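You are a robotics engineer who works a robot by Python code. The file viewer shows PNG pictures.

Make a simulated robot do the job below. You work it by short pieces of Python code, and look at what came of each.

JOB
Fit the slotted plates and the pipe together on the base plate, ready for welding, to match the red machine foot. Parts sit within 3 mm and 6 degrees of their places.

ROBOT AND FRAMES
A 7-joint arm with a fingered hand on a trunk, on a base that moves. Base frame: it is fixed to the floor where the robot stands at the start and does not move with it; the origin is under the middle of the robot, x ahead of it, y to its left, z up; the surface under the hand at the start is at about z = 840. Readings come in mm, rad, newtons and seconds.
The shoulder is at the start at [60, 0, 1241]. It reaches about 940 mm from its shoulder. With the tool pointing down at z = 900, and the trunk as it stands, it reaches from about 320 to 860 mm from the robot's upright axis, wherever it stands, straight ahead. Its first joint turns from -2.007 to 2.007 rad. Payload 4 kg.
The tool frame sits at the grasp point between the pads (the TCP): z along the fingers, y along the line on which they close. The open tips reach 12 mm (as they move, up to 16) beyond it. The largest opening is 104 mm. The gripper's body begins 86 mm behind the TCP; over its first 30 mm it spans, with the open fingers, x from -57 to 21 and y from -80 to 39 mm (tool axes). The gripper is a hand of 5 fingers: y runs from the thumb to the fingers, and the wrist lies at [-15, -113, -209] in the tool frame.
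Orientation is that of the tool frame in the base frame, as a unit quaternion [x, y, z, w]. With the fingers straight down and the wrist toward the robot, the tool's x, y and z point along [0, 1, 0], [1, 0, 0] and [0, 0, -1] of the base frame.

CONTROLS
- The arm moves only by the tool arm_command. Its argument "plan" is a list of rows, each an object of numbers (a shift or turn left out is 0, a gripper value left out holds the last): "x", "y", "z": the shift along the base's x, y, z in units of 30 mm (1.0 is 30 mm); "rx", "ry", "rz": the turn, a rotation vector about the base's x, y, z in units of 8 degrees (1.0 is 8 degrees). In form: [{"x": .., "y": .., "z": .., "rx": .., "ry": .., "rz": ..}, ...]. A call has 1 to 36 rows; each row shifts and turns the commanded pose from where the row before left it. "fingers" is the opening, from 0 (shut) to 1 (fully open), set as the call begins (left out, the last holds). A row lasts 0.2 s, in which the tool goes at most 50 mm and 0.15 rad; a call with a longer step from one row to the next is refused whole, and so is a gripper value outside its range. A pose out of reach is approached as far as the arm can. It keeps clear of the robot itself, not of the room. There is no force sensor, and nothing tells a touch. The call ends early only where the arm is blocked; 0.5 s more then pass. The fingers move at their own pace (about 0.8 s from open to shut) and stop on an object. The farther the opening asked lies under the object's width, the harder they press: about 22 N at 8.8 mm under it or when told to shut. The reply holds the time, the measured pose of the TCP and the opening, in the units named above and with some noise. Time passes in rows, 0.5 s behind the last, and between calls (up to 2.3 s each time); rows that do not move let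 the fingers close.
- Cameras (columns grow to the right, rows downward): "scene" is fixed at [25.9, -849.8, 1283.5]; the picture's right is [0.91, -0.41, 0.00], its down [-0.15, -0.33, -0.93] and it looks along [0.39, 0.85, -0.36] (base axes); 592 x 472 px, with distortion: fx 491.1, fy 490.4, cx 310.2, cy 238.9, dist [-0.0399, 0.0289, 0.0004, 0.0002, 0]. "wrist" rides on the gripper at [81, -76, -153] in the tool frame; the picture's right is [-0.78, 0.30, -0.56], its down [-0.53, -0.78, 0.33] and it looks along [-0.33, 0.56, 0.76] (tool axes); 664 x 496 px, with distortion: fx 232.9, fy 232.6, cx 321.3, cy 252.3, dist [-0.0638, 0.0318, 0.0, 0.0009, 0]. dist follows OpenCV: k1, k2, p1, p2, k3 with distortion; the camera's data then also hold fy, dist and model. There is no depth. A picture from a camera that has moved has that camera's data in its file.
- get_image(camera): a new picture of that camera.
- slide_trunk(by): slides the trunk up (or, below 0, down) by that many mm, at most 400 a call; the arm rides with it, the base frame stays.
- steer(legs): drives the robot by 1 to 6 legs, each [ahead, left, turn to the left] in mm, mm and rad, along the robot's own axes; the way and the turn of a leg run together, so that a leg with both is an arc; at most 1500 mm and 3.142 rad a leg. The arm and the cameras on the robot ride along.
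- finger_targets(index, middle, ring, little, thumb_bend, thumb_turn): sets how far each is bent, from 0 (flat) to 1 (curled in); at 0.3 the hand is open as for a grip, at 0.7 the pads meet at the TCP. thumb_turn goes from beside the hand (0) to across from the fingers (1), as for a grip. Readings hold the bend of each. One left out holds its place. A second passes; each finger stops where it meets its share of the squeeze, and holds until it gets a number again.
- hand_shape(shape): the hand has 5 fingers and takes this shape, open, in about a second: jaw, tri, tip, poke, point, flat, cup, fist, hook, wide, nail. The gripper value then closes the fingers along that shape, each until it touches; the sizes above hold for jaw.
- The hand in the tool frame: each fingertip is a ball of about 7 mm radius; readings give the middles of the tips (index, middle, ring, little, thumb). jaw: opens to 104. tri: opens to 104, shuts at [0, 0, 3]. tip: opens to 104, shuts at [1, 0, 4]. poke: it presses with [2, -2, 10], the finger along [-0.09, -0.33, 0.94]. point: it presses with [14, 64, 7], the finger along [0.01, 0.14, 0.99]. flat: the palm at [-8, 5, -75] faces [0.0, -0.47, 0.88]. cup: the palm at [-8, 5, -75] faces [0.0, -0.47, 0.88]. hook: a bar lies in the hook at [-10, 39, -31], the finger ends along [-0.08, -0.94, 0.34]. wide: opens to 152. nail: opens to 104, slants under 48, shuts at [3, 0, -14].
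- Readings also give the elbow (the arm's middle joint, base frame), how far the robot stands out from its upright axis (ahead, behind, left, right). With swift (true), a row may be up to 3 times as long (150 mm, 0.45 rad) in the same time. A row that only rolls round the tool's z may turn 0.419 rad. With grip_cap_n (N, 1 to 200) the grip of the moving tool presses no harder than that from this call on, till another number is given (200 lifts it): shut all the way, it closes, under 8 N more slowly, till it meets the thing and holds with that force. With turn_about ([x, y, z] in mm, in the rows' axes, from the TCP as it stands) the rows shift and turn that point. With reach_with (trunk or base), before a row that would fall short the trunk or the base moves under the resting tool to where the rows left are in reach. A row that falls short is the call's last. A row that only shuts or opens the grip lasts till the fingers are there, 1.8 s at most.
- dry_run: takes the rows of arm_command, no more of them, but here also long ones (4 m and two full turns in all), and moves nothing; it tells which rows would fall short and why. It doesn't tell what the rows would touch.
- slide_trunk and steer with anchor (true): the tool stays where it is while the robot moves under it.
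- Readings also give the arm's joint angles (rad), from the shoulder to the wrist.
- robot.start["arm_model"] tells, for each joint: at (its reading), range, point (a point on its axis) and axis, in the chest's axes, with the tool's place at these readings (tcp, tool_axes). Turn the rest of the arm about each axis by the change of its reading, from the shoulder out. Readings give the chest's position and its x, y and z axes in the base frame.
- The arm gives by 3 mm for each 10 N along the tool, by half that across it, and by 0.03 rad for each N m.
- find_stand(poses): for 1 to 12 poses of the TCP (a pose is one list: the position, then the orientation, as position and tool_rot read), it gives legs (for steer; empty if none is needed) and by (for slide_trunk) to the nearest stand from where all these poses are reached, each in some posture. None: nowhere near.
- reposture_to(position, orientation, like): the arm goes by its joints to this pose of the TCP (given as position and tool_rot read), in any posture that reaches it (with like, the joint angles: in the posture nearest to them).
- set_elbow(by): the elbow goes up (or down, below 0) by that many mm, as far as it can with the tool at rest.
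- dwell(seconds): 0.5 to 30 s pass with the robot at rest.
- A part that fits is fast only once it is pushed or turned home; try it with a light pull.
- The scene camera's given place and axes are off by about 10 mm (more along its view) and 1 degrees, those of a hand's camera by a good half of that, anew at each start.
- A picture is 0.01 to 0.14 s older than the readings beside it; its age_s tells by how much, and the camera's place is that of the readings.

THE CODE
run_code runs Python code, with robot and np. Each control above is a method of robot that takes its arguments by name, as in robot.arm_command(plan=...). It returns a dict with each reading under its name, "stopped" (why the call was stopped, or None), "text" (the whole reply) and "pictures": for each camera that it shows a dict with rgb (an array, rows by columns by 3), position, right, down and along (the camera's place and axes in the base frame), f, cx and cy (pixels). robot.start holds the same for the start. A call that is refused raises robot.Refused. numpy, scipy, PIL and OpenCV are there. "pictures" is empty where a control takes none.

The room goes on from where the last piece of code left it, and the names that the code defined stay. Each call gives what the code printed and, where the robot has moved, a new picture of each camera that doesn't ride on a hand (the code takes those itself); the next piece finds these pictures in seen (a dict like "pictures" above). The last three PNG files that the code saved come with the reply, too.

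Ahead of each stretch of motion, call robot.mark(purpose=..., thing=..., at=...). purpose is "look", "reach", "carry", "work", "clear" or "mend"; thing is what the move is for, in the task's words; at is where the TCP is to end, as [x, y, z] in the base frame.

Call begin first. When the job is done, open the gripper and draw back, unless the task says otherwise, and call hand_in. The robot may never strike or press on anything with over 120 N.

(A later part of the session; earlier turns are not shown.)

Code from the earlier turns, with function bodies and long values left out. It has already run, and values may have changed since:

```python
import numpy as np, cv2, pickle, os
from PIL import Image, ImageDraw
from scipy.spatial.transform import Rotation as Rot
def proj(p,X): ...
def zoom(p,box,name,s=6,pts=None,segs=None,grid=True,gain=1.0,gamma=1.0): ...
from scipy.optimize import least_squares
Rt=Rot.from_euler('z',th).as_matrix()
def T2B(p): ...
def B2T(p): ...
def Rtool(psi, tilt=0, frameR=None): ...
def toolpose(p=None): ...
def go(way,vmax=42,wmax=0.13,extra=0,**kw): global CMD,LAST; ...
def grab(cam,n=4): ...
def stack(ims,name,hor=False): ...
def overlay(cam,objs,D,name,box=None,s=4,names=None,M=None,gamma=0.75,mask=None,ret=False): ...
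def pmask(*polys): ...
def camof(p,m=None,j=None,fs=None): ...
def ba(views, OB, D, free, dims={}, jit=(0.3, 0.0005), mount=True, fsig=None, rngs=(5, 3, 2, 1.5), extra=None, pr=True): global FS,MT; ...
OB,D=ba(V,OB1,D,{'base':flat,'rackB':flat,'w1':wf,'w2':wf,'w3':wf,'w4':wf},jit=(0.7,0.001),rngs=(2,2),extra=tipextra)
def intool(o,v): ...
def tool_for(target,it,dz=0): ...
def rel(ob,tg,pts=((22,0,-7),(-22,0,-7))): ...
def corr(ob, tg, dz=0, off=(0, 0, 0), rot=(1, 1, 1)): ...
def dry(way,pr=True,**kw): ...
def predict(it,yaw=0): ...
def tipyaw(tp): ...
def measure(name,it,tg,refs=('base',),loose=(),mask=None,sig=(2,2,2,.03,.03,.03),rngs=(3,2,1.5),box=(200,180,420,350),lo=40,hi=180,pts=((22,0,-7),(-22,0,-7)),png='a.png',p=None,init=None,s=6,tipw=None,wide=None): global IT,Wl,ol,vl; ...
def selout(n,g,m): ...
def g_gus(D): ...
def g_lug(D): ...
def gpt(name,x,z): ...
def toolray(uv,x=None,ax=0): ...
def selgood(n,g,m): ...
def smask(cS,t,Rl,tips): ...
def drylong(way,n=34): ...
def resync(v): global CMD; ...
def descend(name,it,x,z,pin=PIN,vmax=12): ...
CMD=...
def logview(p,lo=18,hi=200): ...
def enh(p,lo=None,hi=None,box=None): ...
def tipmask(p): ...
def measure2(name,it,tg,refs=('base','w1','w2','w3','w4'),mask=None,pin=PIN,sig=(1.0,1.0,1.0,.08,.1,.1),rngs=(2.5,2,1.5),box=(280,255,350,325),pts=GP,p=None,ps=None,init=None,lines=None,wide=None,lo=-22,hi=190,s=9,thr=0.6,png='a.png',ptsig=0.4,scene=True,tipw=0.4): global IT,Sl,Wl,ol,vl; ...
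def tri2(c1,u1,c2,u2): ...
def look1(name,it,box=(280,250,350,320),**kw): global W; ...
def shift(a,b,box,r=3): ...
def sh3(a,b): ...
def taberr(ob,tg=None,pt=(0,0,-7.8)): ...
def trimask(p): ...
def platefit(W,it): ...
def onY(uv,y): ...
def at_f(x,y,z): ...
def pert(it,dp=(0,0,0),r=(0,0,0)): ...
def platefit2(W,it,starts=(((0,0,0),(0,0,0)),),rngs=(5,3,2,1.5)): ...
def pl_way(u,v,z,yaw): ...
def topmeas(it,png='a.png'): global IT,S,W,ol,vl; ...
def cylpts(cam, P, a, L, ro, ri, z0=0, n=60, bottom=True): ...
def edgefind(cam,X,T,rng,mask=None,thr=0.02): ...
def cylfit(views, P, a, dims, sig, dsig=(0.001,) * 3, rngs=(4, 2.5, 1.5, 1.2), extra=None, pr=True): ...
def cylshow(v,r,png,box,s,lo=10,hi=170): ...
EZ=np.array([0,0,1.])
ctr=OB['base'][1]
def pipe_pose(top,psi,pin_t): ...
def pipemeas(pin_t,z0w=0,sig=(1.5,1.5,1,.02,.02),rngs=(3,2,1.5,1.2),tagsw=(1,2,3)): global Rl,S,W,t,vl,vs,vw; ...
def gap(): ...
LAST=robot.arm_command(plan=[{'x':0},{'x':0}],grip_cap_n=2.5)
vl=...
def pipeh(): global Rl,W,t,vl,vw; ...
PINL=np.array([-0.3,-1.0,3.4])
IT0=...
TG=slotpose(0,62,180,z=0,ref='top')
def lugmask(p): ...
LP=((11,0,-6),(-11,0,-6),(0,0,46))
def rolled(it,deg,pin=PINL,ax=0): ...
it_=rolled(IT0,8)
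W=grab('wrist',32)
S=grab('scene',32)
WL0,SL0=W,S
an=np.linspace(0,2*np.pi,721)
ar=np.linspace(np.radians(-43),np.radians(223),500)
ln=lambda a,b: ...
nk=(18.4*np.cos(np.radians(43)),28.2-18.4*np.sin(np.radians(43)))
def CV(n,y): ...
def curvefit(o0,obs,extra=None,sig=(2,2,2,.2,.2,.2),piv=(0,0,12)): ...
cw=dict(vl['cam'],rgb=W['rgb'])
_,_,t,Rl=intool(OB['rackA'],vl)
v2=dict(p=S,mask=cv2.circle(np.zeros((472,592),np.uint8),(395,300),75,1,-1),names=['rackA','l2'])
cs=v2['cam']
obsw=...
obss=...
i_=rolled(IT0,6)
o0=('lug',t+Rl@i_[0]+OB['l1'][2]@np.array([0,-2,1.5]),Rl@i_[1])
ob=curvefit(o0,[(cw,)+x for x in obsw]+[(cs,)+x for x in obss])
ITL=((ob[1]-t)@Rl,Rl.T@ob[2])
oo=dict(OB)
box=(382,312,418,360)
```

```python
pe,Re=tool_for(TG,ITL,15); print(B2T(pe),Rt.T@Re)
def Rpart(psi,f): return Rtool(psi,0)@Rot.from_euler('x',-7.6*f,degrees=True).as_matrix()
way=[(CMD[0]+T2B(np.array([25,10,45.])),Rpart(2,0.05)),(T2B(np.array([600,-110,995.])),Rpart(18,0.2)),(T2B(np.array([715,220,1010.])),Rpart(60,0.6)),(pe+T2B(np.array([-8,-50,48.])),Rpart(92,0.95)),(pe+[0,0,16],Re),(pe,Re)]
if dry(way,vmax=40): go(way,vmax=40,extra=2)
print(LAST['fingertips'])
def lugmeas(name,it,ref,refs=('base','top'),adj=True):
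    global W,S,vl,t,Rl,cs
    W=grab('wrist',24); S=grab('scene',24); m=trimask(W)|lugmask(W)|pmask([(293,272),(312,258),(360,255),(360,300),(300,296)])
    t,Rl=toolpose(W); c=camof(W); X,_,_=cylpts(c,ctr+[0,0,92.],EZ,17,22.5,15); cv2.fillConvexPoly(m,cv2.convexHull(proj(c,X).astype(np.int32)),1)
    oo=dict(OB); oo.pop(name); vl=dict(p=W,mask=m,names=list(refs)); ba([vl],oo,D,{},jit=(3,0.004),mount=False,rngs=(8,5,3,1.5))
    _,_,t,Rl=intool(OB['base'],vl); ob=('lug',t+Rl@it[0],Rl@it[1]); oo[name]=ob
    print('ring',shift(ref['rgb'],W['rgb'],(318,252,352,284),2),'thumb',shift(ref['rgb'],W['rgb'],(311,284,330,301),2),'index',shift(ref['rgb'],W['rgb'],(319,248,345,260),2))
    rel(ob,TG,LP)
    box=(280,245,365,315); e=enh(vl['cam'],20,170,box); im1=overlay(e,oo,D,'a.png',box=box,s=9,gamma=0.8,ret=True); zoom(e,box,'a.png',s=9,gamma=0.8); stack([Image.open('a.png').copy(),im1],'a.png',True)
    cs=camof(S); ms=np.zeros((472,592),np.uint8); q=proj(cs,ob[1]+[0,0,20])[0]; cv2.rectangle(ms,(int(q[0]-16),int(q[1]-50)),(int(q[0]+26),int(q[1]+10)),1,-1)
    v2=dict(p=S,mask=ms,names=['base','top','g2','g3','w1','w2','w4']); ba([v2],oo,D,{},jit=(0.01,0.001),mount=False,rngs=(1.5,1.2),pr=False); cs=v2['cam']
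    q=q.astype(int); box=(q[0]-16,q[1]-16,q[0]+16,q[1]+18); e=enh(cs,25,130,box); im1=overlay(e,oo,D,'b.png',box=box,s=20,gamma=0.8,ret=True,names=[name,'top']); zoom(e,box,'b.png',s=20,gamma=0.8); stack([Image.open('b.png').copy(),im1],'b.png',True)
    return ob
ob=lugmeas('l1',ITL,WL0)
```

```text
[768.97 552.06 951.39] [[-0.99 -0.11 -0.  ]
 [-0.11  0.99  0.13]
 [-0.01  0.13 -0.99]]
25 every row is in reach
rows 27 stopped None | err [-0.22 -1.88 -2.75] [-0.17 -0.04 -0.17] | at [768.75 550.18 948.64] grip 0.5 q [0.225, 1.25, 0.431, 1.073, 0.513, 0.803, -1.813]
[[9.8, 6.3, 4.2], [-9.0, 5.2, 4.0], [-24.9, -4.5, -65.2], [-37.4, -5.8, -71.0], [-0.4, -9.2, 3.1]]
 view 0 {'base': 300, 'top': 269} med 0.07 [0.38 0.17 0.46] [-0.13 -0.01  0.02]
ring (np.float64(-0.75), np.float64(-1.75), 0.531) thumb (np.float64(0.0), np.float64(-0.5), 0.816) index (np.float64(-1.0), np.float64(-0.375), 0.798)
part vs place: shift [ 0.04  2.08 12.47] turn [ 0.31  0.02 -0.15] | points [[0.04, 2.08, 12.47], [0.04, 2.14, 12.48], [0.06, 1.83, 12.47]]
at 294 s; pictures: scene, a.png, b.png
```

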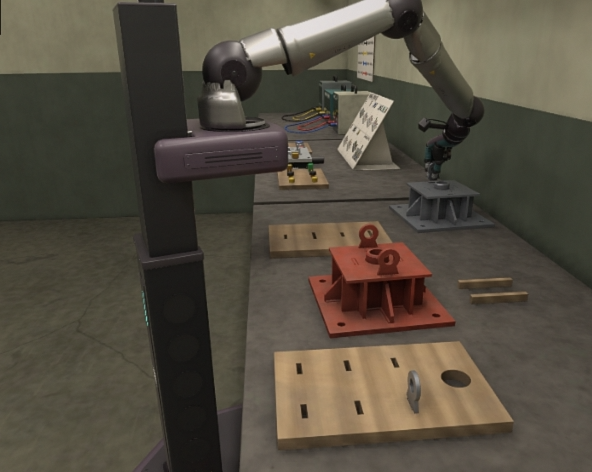

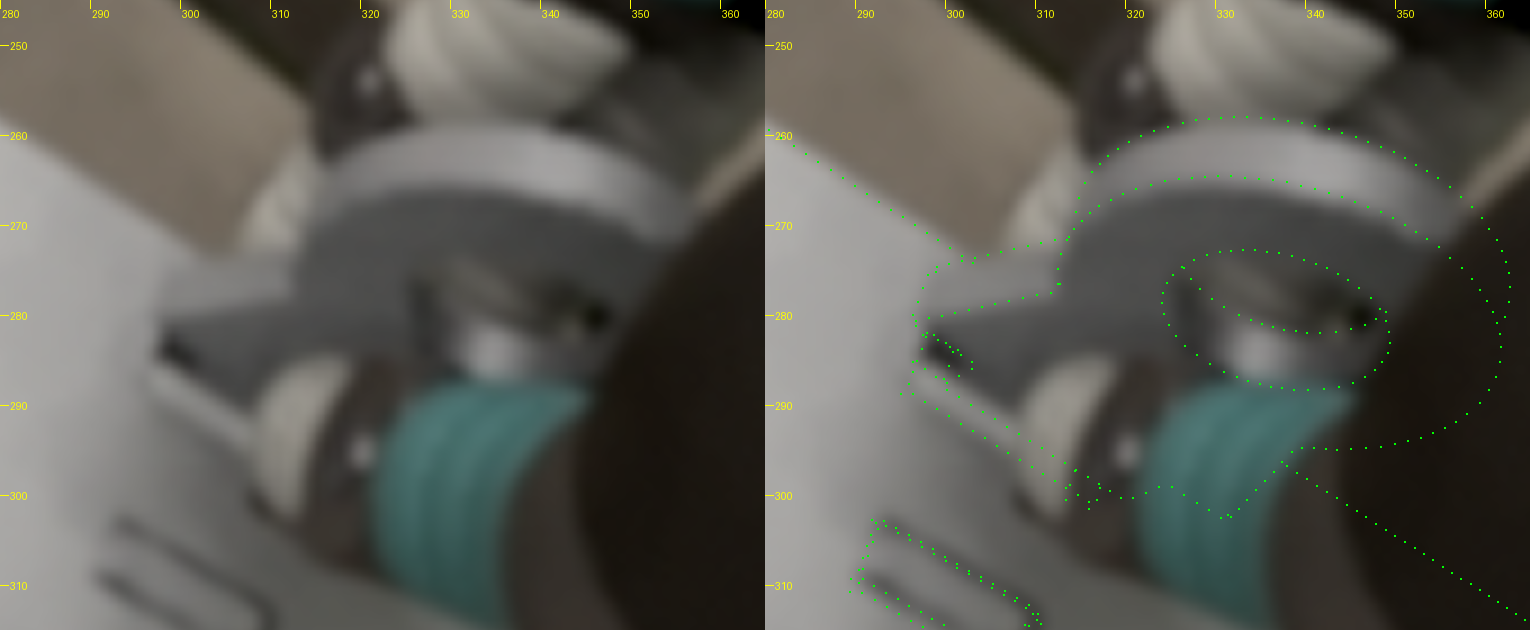

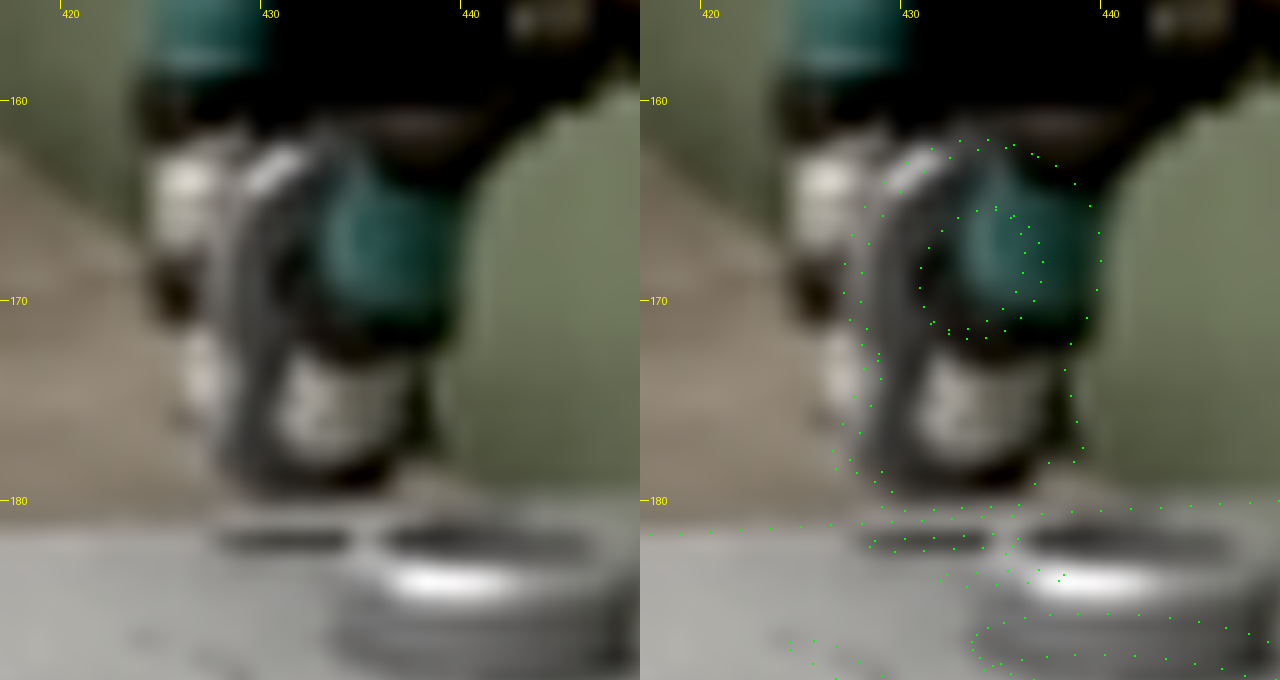

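```python
import inspect
print(obsw, obss)
ob=lugmeas('l1',ITL,WL0)
print(taberr(ob))
```

```text
[('ring', -3, [(317, 262.6), (321, 260.2), (325, 258.7), (344, 259.6), (349, 261.8), (354, 264.5)]), ('hole', 3, [(328, 274), (332, 272.5), (337, 273), (345, 276), (349, 279), (324.3, 278), (325.5, 283)]), ('hole', -3, [(338, 280.7), (343, 282.4), (347, 281.8)]), ('side+', -3, [(300, 274.6), (306, 273.5)]), ('end+', 0, [(297.3, 277), (296.2, 280)]), ('shoulder', 3, [(298, 282), (300.5, 283.5)]), ('tab', 3, [(303, 289.2), (307, 291.5)])] [('end-', 0, [(399, 351.2), (401, 351.2)]), ('side-', -3, [(401.7, 349), (402.3, 344)]), ('tab', 3, [(393.8, 346), (395, 349)]), ('ring', -3, [(406, 331), (405.5, 335)])]
 view 0 {'base': 300, 'top': 269} med 0.06 [0.38 0.13 0.46] [-0.12 -0.01  0.02]
ring (np.float64(-0.75), np.float64(-1.75), 0.531) thumb (np.float64(0.0), np.float64(-0.5), 0.817) index (np.float64(-1.0), np.float64(-0.375), 0.798)
part vs place: shift [ 0.05  2.09 12.48] turn [ 0.3   0.02 -0.15] | points [[0.04, 2.1, 12.48], [0.04, 2.16, 12.49], [0.06, 1.86, 12.48]]
[ 0.04  2.14 12.48]
at 294 s; pictures: a.png, b.png
```

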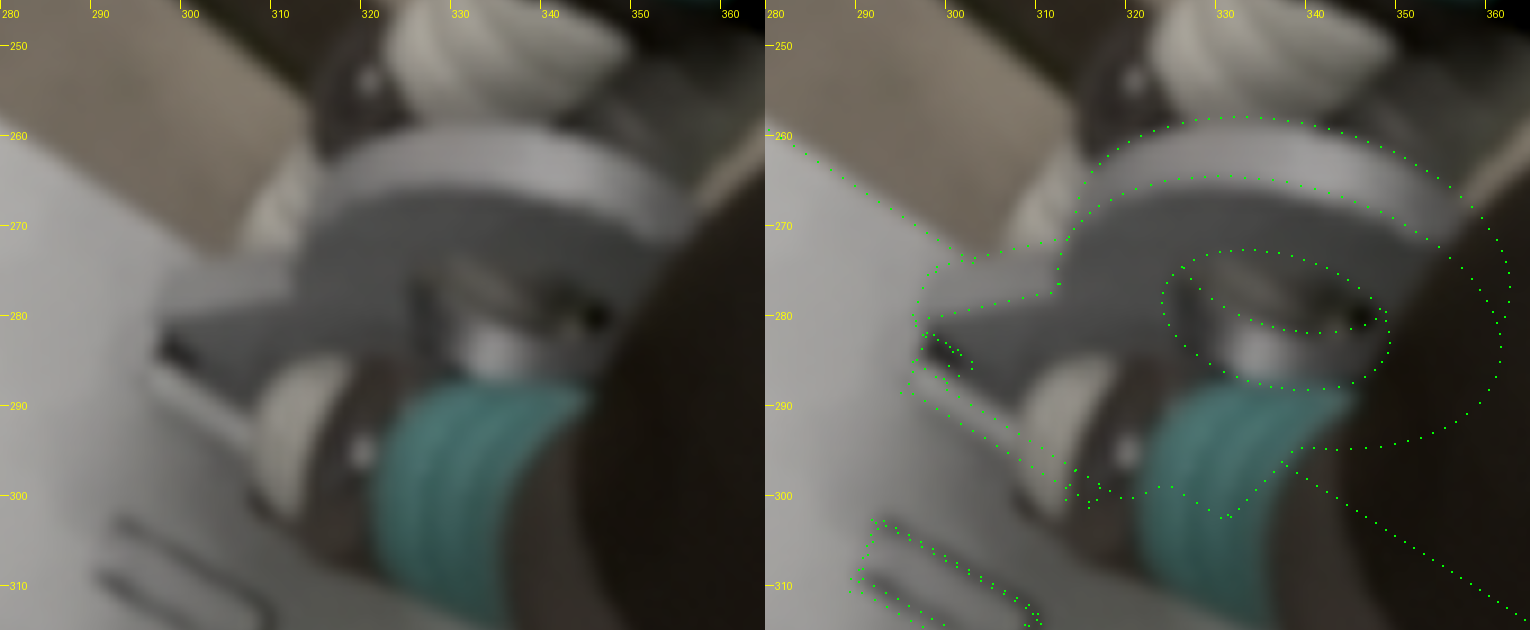

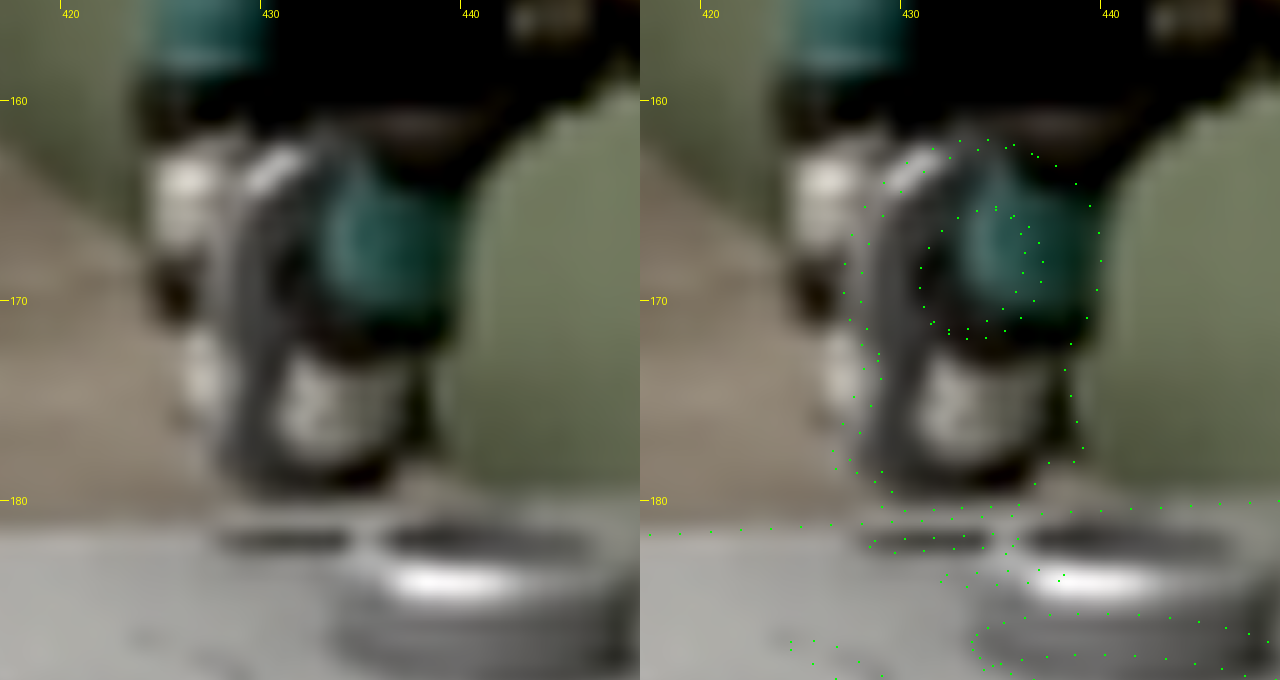

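```python
box=(288,252,360,312); e=enh(vl['cam'],30,150,box); zoom(e,box,'a.png',s=16,gamma=0.8)
```

```text
at 294 s; pictures: a.png
```

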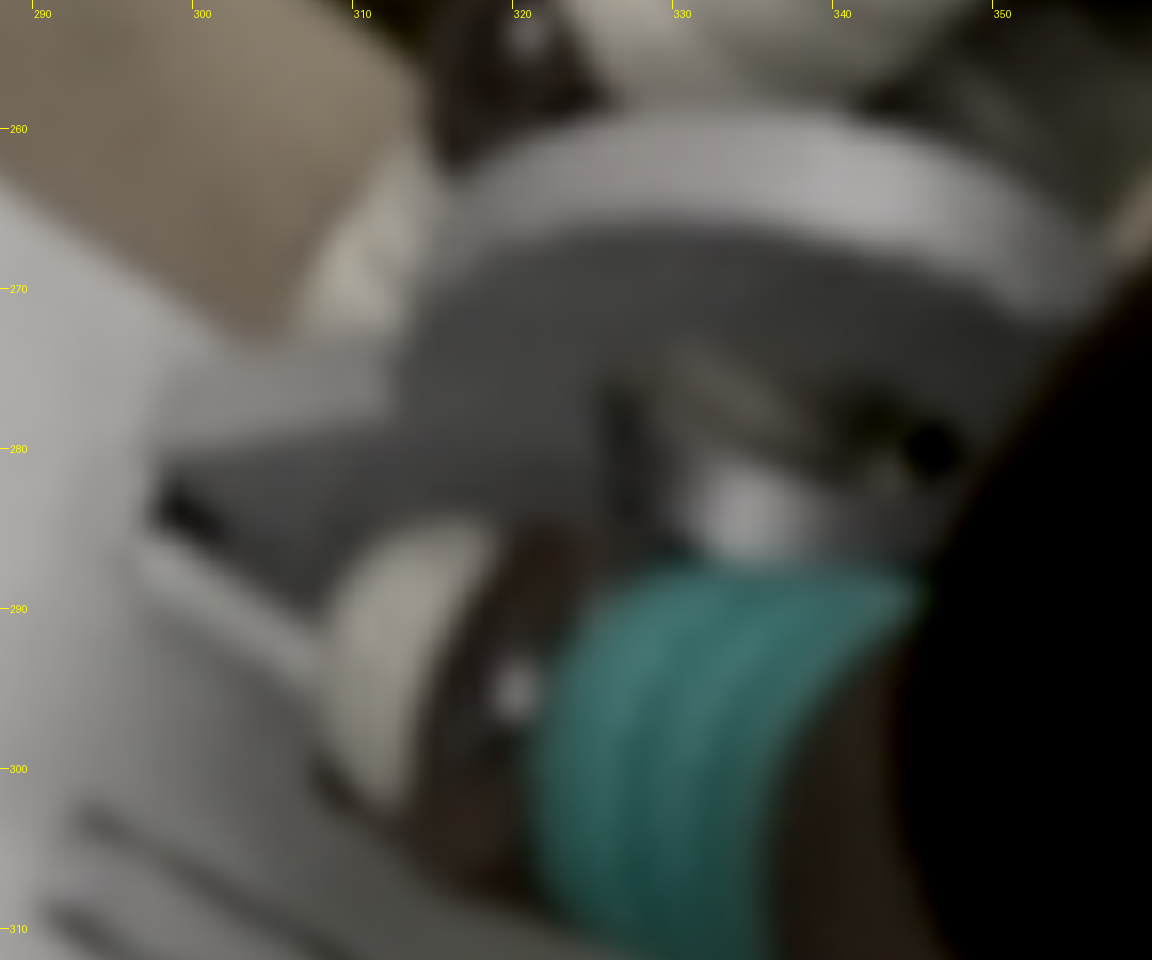

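```python
cw=vl['cam']
o=[(cw,'ring',-3,[(317,262.8),(321,260.7),(325,259.2),(333,258.4),(343,259.5),(348,261.5),(353,264.4)]),
(cw,'ring',3,[(312.6,275),(316,268.8),(320,267),(326,265.8),(332,265.5),(339,266.6),(346,268.8),(351,271.2)]),
(cw,'side+',-3,[(303,274),(308,272.8)]),(cw,'side+',3,[(301,280),(306,279),(311,278.2)]),
(cw,'hole',3,[(325.2,277),(325.5,282),(331,273.3)]),(cw,'hole',-3,[(338,281),(343,282.5)]),(cw,'end+',0,[(297.8,277)])]
r=robot.start
tips=LAST['fingertips']; print(tips)
ob2=curvefit(ob,o,sig=(1,0.5,1,.05,.05,.05))
rel(ob2,TG,LP); print(taberr(ob2))
oo=dict(OB); oo['l1']=ob2
box=(280,245,365,315); e=enh(vl['cam'],20,170,box); overlay(e,oo,D,'a.png',box=box,s=12,gamma=0.8)
```

```text
[[9.8, 6.3, 4.2], [-9.0, 5.2, 4.0], [-24.9, -4.5, -65.2], [-37.4, -5.8, -71.0], [-0.4, -9.2, 3.1]]
res [-0.5 -0.  -0.2 -0.2 -0.6 -0.3  0.1  0.2 -0.2  0.1  0.2  0.   0.2  0.2  0.3  0.1  0.  -0.   0.   0.2  0.7  0.1 -0.1  0.5 -0.6  0.3] x [-0.08  0.07  0.64 -1.95  1.21  0.79] sd [0.32 0.43 0.64 0.65 0.81 0.89]
part vs place: shift [-0.28  1.75 13.13] turn [-1.65  1.23  0.64] | points [[-0.41, 1.7, 12.9], [-0.41, 1.46, 13.37], [0.7, 3.08, 13.1]]
[-0.45  1.53 13.13]
at 294 s; pictures: a.png
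```

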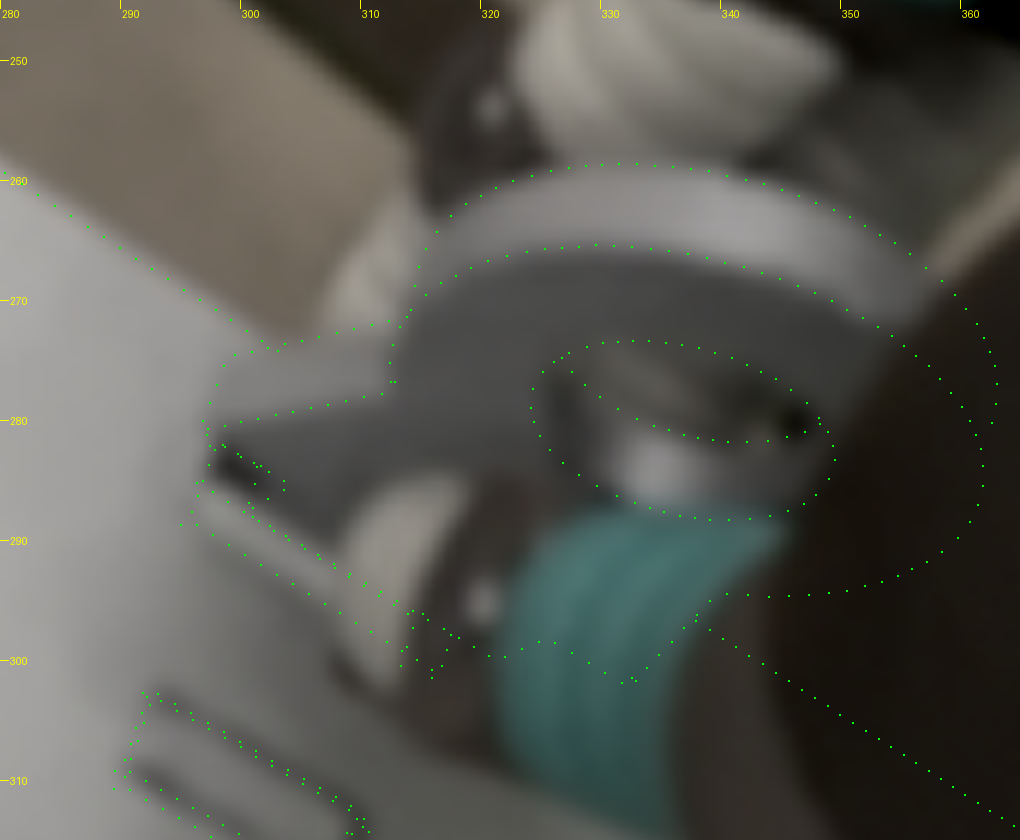

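```python
ITL=(Rl.T@(ob2[1]-t),Rl.T@ob2[2]); WL0=W
robot.mark(purpose='carry',thing='lifting lug',at=corr(ob2,TG,dz=1)[0].round().tolist())
go([corr(ob2,TG,dz=8)],vmax=3,wmax=0.02)
ob=lugmeas('l1',ITL,WL0); print(taberr(ob))
```

```text
rows 2 stopped None | err [-1.16 -2.4  -1.6 ] [-0.   -0.22  0.02] | at [767.67 551.87 944.61] grip 0.5 q [0.199, 1.253, 0.407, 1.058, 0.503, 0.806, -1.772]
 view 0 {'base': 286, 'top': 264} med 0.07 [-0.08 -1.07 -0.71] [ 0.19 -0.02 -0.03]
ring (np.float64(0.0), np.float64(0.0), 0.963) thumb (np.float64(0.0), np.float64(0.0), 0.998) index (np.float64(-0.125), np.float64(0.0), 0.997)
part vs place: shift [1.26 0.72 8.51] turn [-0.46  0.23  0.14] | points [[1.23, 0.7, 8.46], [1.23, 0.65, 8.55], [1.45, 1.09, 8.51]]
[1.23 0.66 8.51]
at 295 s; pictures: scene, a.png, b.png
```

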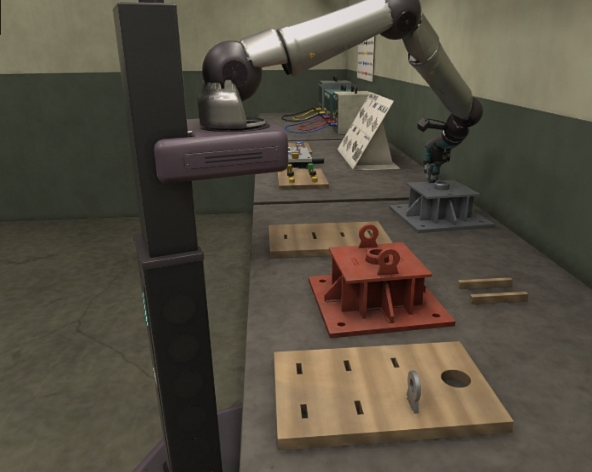

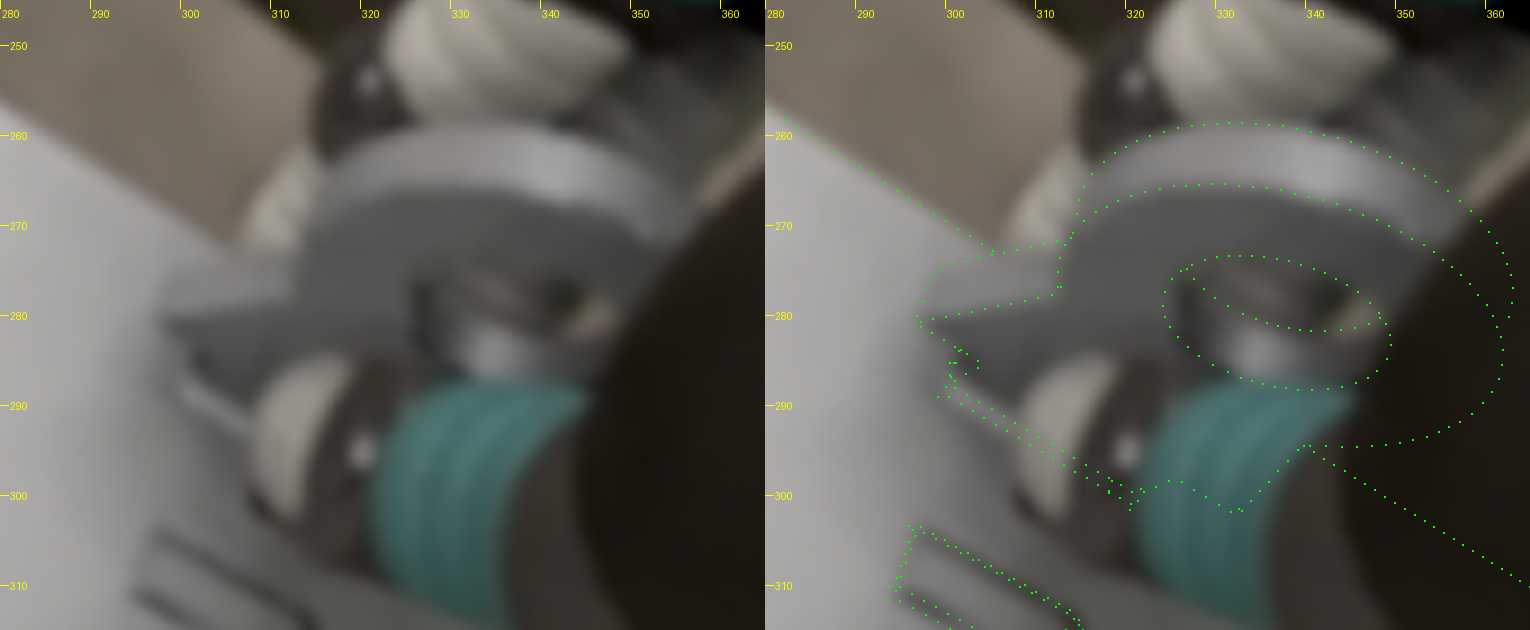

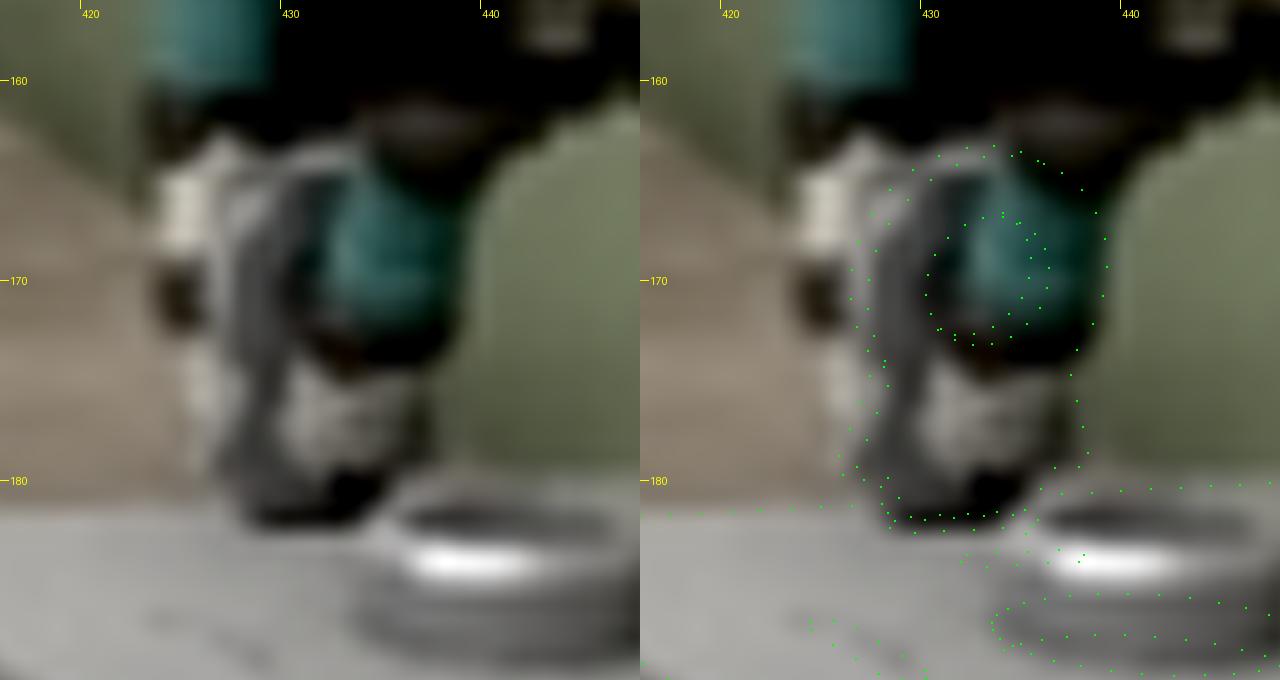

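```python
go([corr(ob,TG,dz=6.3)],vmax=1.6,wmax=0.02)
ob=lugmeas('l1',ITL,WL0); print(taberr(ob))
```

```text
rows 2 stopped None | err [-2.11 -2.01  0.46] [-0.   0.2  0.2] | at [767.95 553.23 944.44] grip 0.5 q [0.19, 1.26, 0.398, 1.04, 0.497, 0.82, -1.754]
 view 0 {'base': 291, 'top': 271} med 0.06 [ 0.12 -1.62 -1.65] [ 0.23 -0.05 -0.12]
ring (np.float64(0.125), np.float64(0.0), 0.958) thumb (np.float64(0.0), np.float64(0.0), 0.998) index (np.float64(-0.125), np.float64(0.0), 0.996)
part vs place: shift [0.6  0.08 7.49] turn [-0.08 -0.38  0.08] | points [[0.64, 0.09, 7.56], [0.64, 0.06, 7.41], [0.3, 0.14, 7.48]]
[0.66 0.07 7.49]
at 296 s; pictures: scene, a.png, b.png
```

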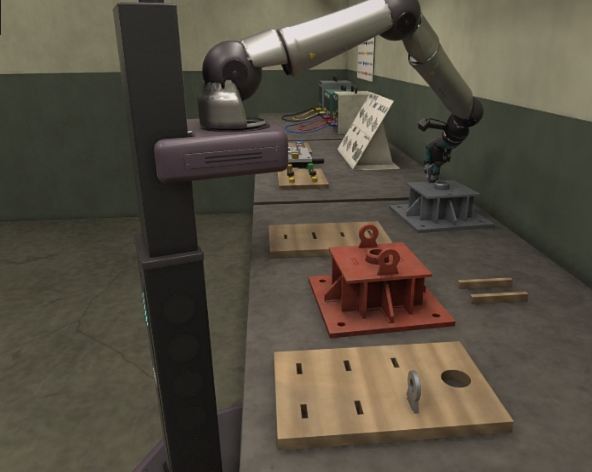

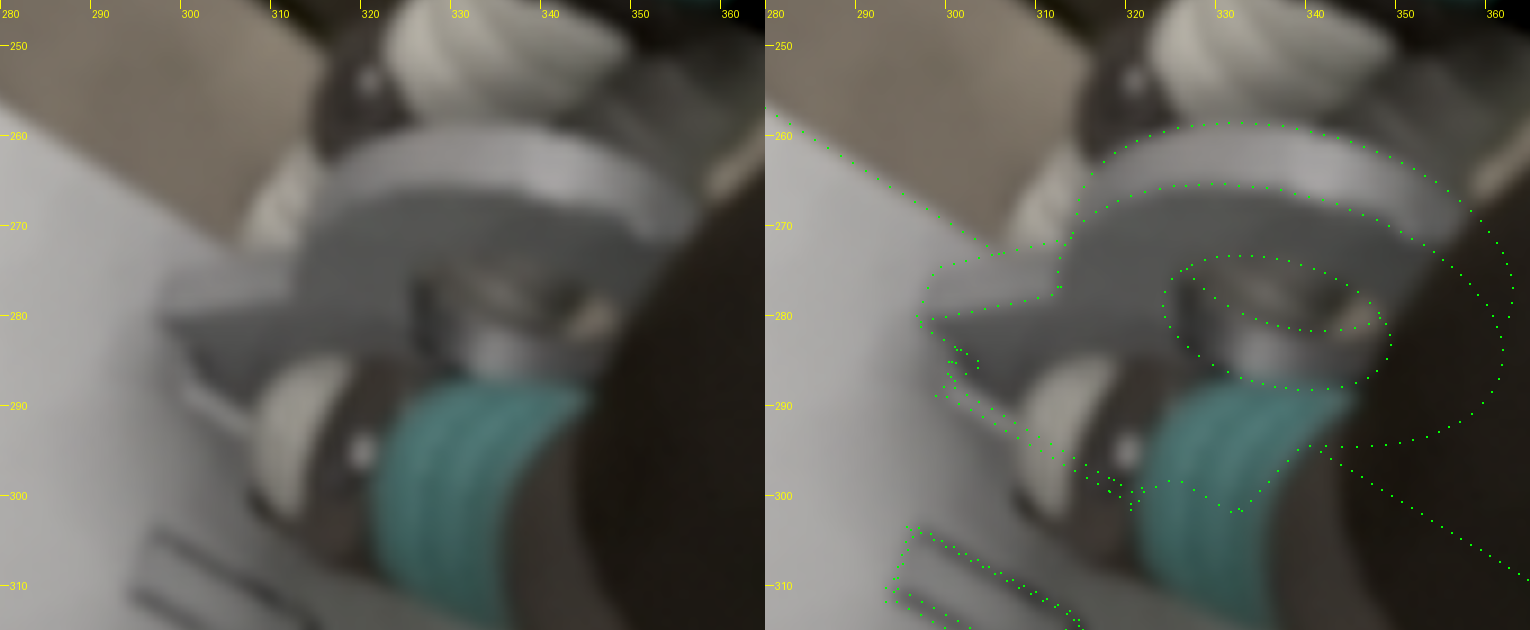

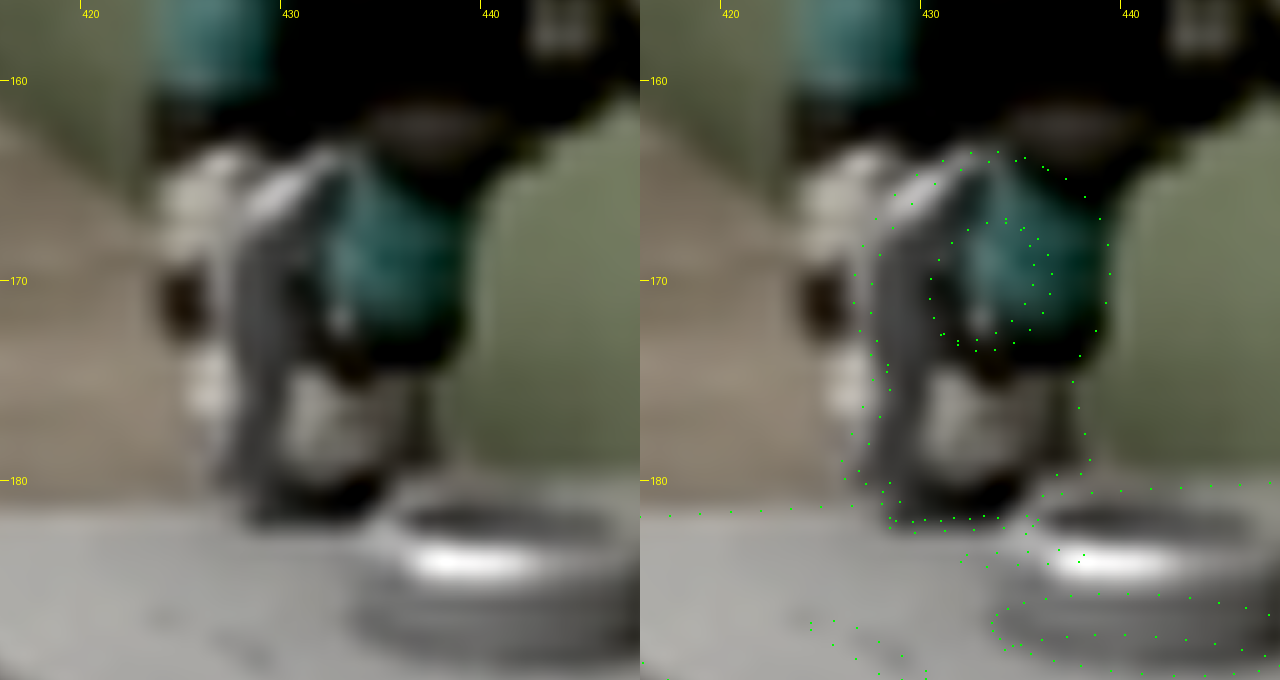

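```python
go([corr(ob,TG,dz=4,off=(0.2,0,0),rot=(0,0,0))],vmax=1.4,wmax=0.02)
ob=lugmeas('l1',ITL,WL0); print(taberr(ob))
```

```text
rows 5 stopped None | err [-2.12 -1.34 -0.43] [0.01 0.2  0.19] | at [768.33 554.01 940.06] grip 0.5 q [0.187, 1.269, 0.398, 1.031, 0.496, 0.822, -1.754]
 view 0 {'base': 292, 'top': 284} med 0.06 [ 2.34  0.63 -0.1 ] [-0.3   0.47 -0.01]
ring (np.float64(0.125), np.float64(0.0), 0.957) thumb (np.float64(0.0), np.float64(0.0), 0.997) index (np.float64(-0.125), np.float64(0.0), 0.995)
part vs place: shift [-0.61 -1.58  3.15] turn [ 0.38 -0.94  0.19] | points [[-0.51, -1.51, 3.34], [-0.51, -1.58, 2.97], [-1.36, -1.89, 3.15]]
[-0.48 -1.53  3.16]
at 297 s; pictures: scene, a.png, b.png
```

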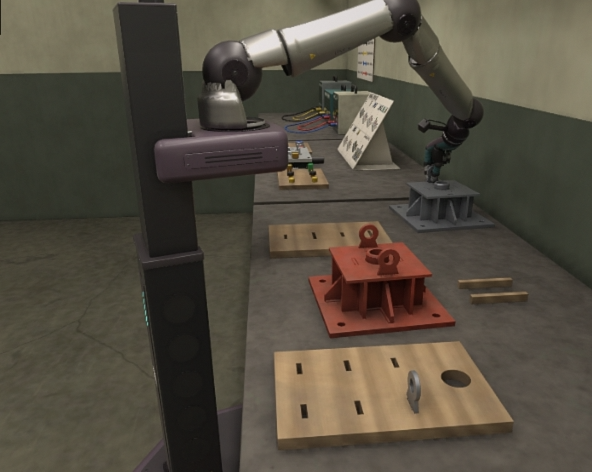

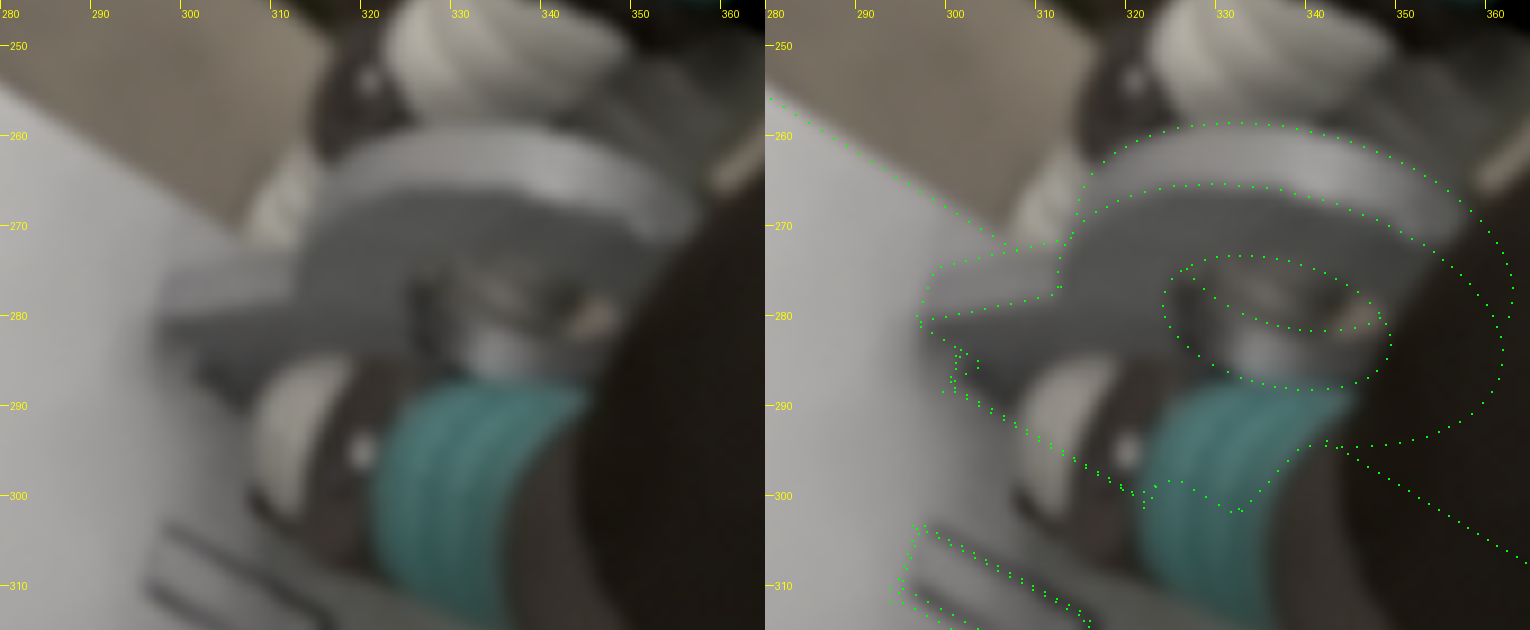

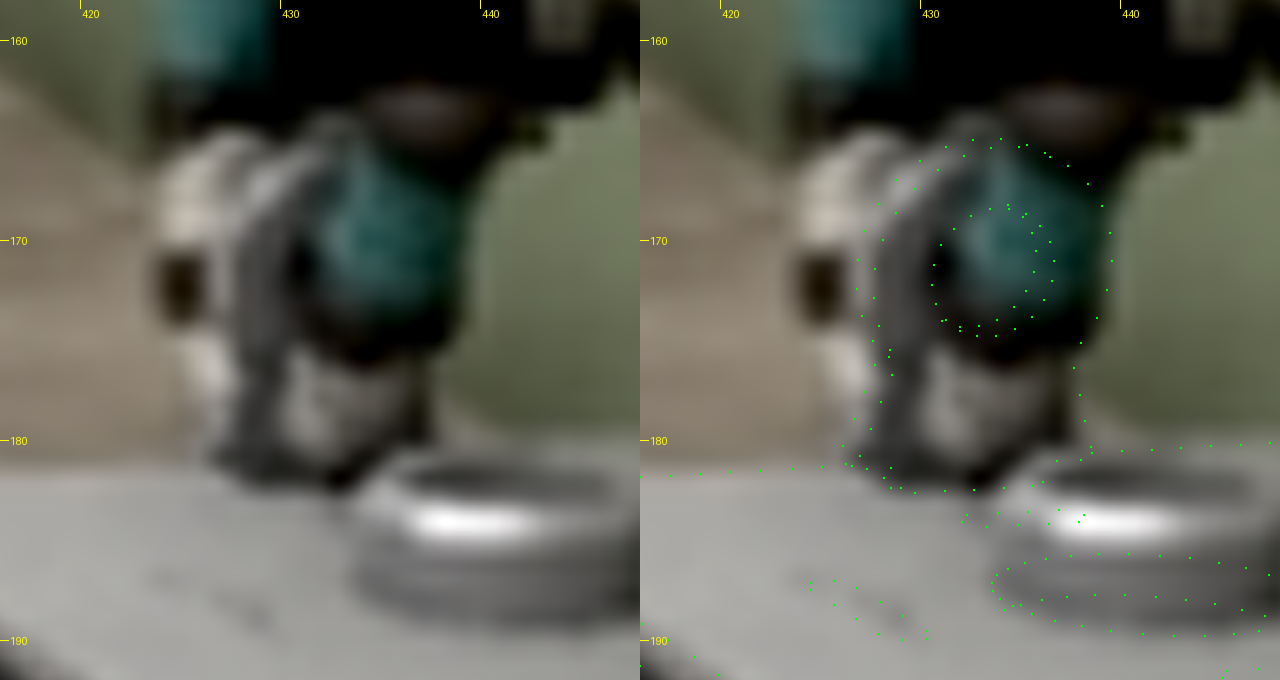

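```python
for k in range(3):
    ob=lugmeas('l1',ITL,WL0)
oo=dict(OB); oo['l1']=ob
overlay(vl['cam'],oo,D,'c.png',box=(120,120,460,440),s=4,gamma=0.8)
```

```text
view 0 {'base': 292, 'top': 276} med 0.07 [ 0.82  0.23 -0.42] [-0.21  0.11 -0.01]
ring (np.float64(0.125), np.float64(0.0), 0.957) thumb (np.float64(0.0), np.float64(0.0), 0.997) index (np.float64(-0.125), np.float64(0.0), 0.995)
part vs place: shift [-0.02 -1.47  3.38] turn [ 0.33 -0.58  0.19] | points [[0.04, -1.39, 3.5], [0.04, -1.47, 3.27], [-0.49, -1.73, 3.38]]
 view 0 {'base': 293, 'top': 283} med 0.07 [ 2.08  0.44 -0.17] [-0.26  0.4  -0.01]
ring (np.float64(0.125), np.float64(0.0), 0.957) thumb (np.float64(0.0), np.float64(0.0), 0.997) index (np.float64(-0.125), np.float64(0.0), 0.995)
part vs place: shift [-0.51 -1.51  3.22] turn [ 0.35 -0.88  0.19] | points [[-0.42, -1.43, 3.39], [-0.41, -1.51, 3.06], [-1.21, -1.79, 3.22]]
 view 0 {'base': 294, 'top': 283} med 0.07 [ 1.56  0.32 -0.27] [-0.23  0.28 -0.01]
ring (np.float64(0.125), np.float64(0.0), 0.957) thumb (np.float64(0.0), np.float64(0.0), 0.997) index (np.float64(-0.125), np.float64(0.0), 0.995)
part vs place: shift [-0.31 -1.47  3.3 ] turn [ 0.33 -0.76  0.19] | points [[-0.23, -1.4, 3.45], [-0.23, -1.47, 3.16], [-0.92, -1.74, 3.3]]
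at 297 s; pictures: a.png, b.png, c.png
```

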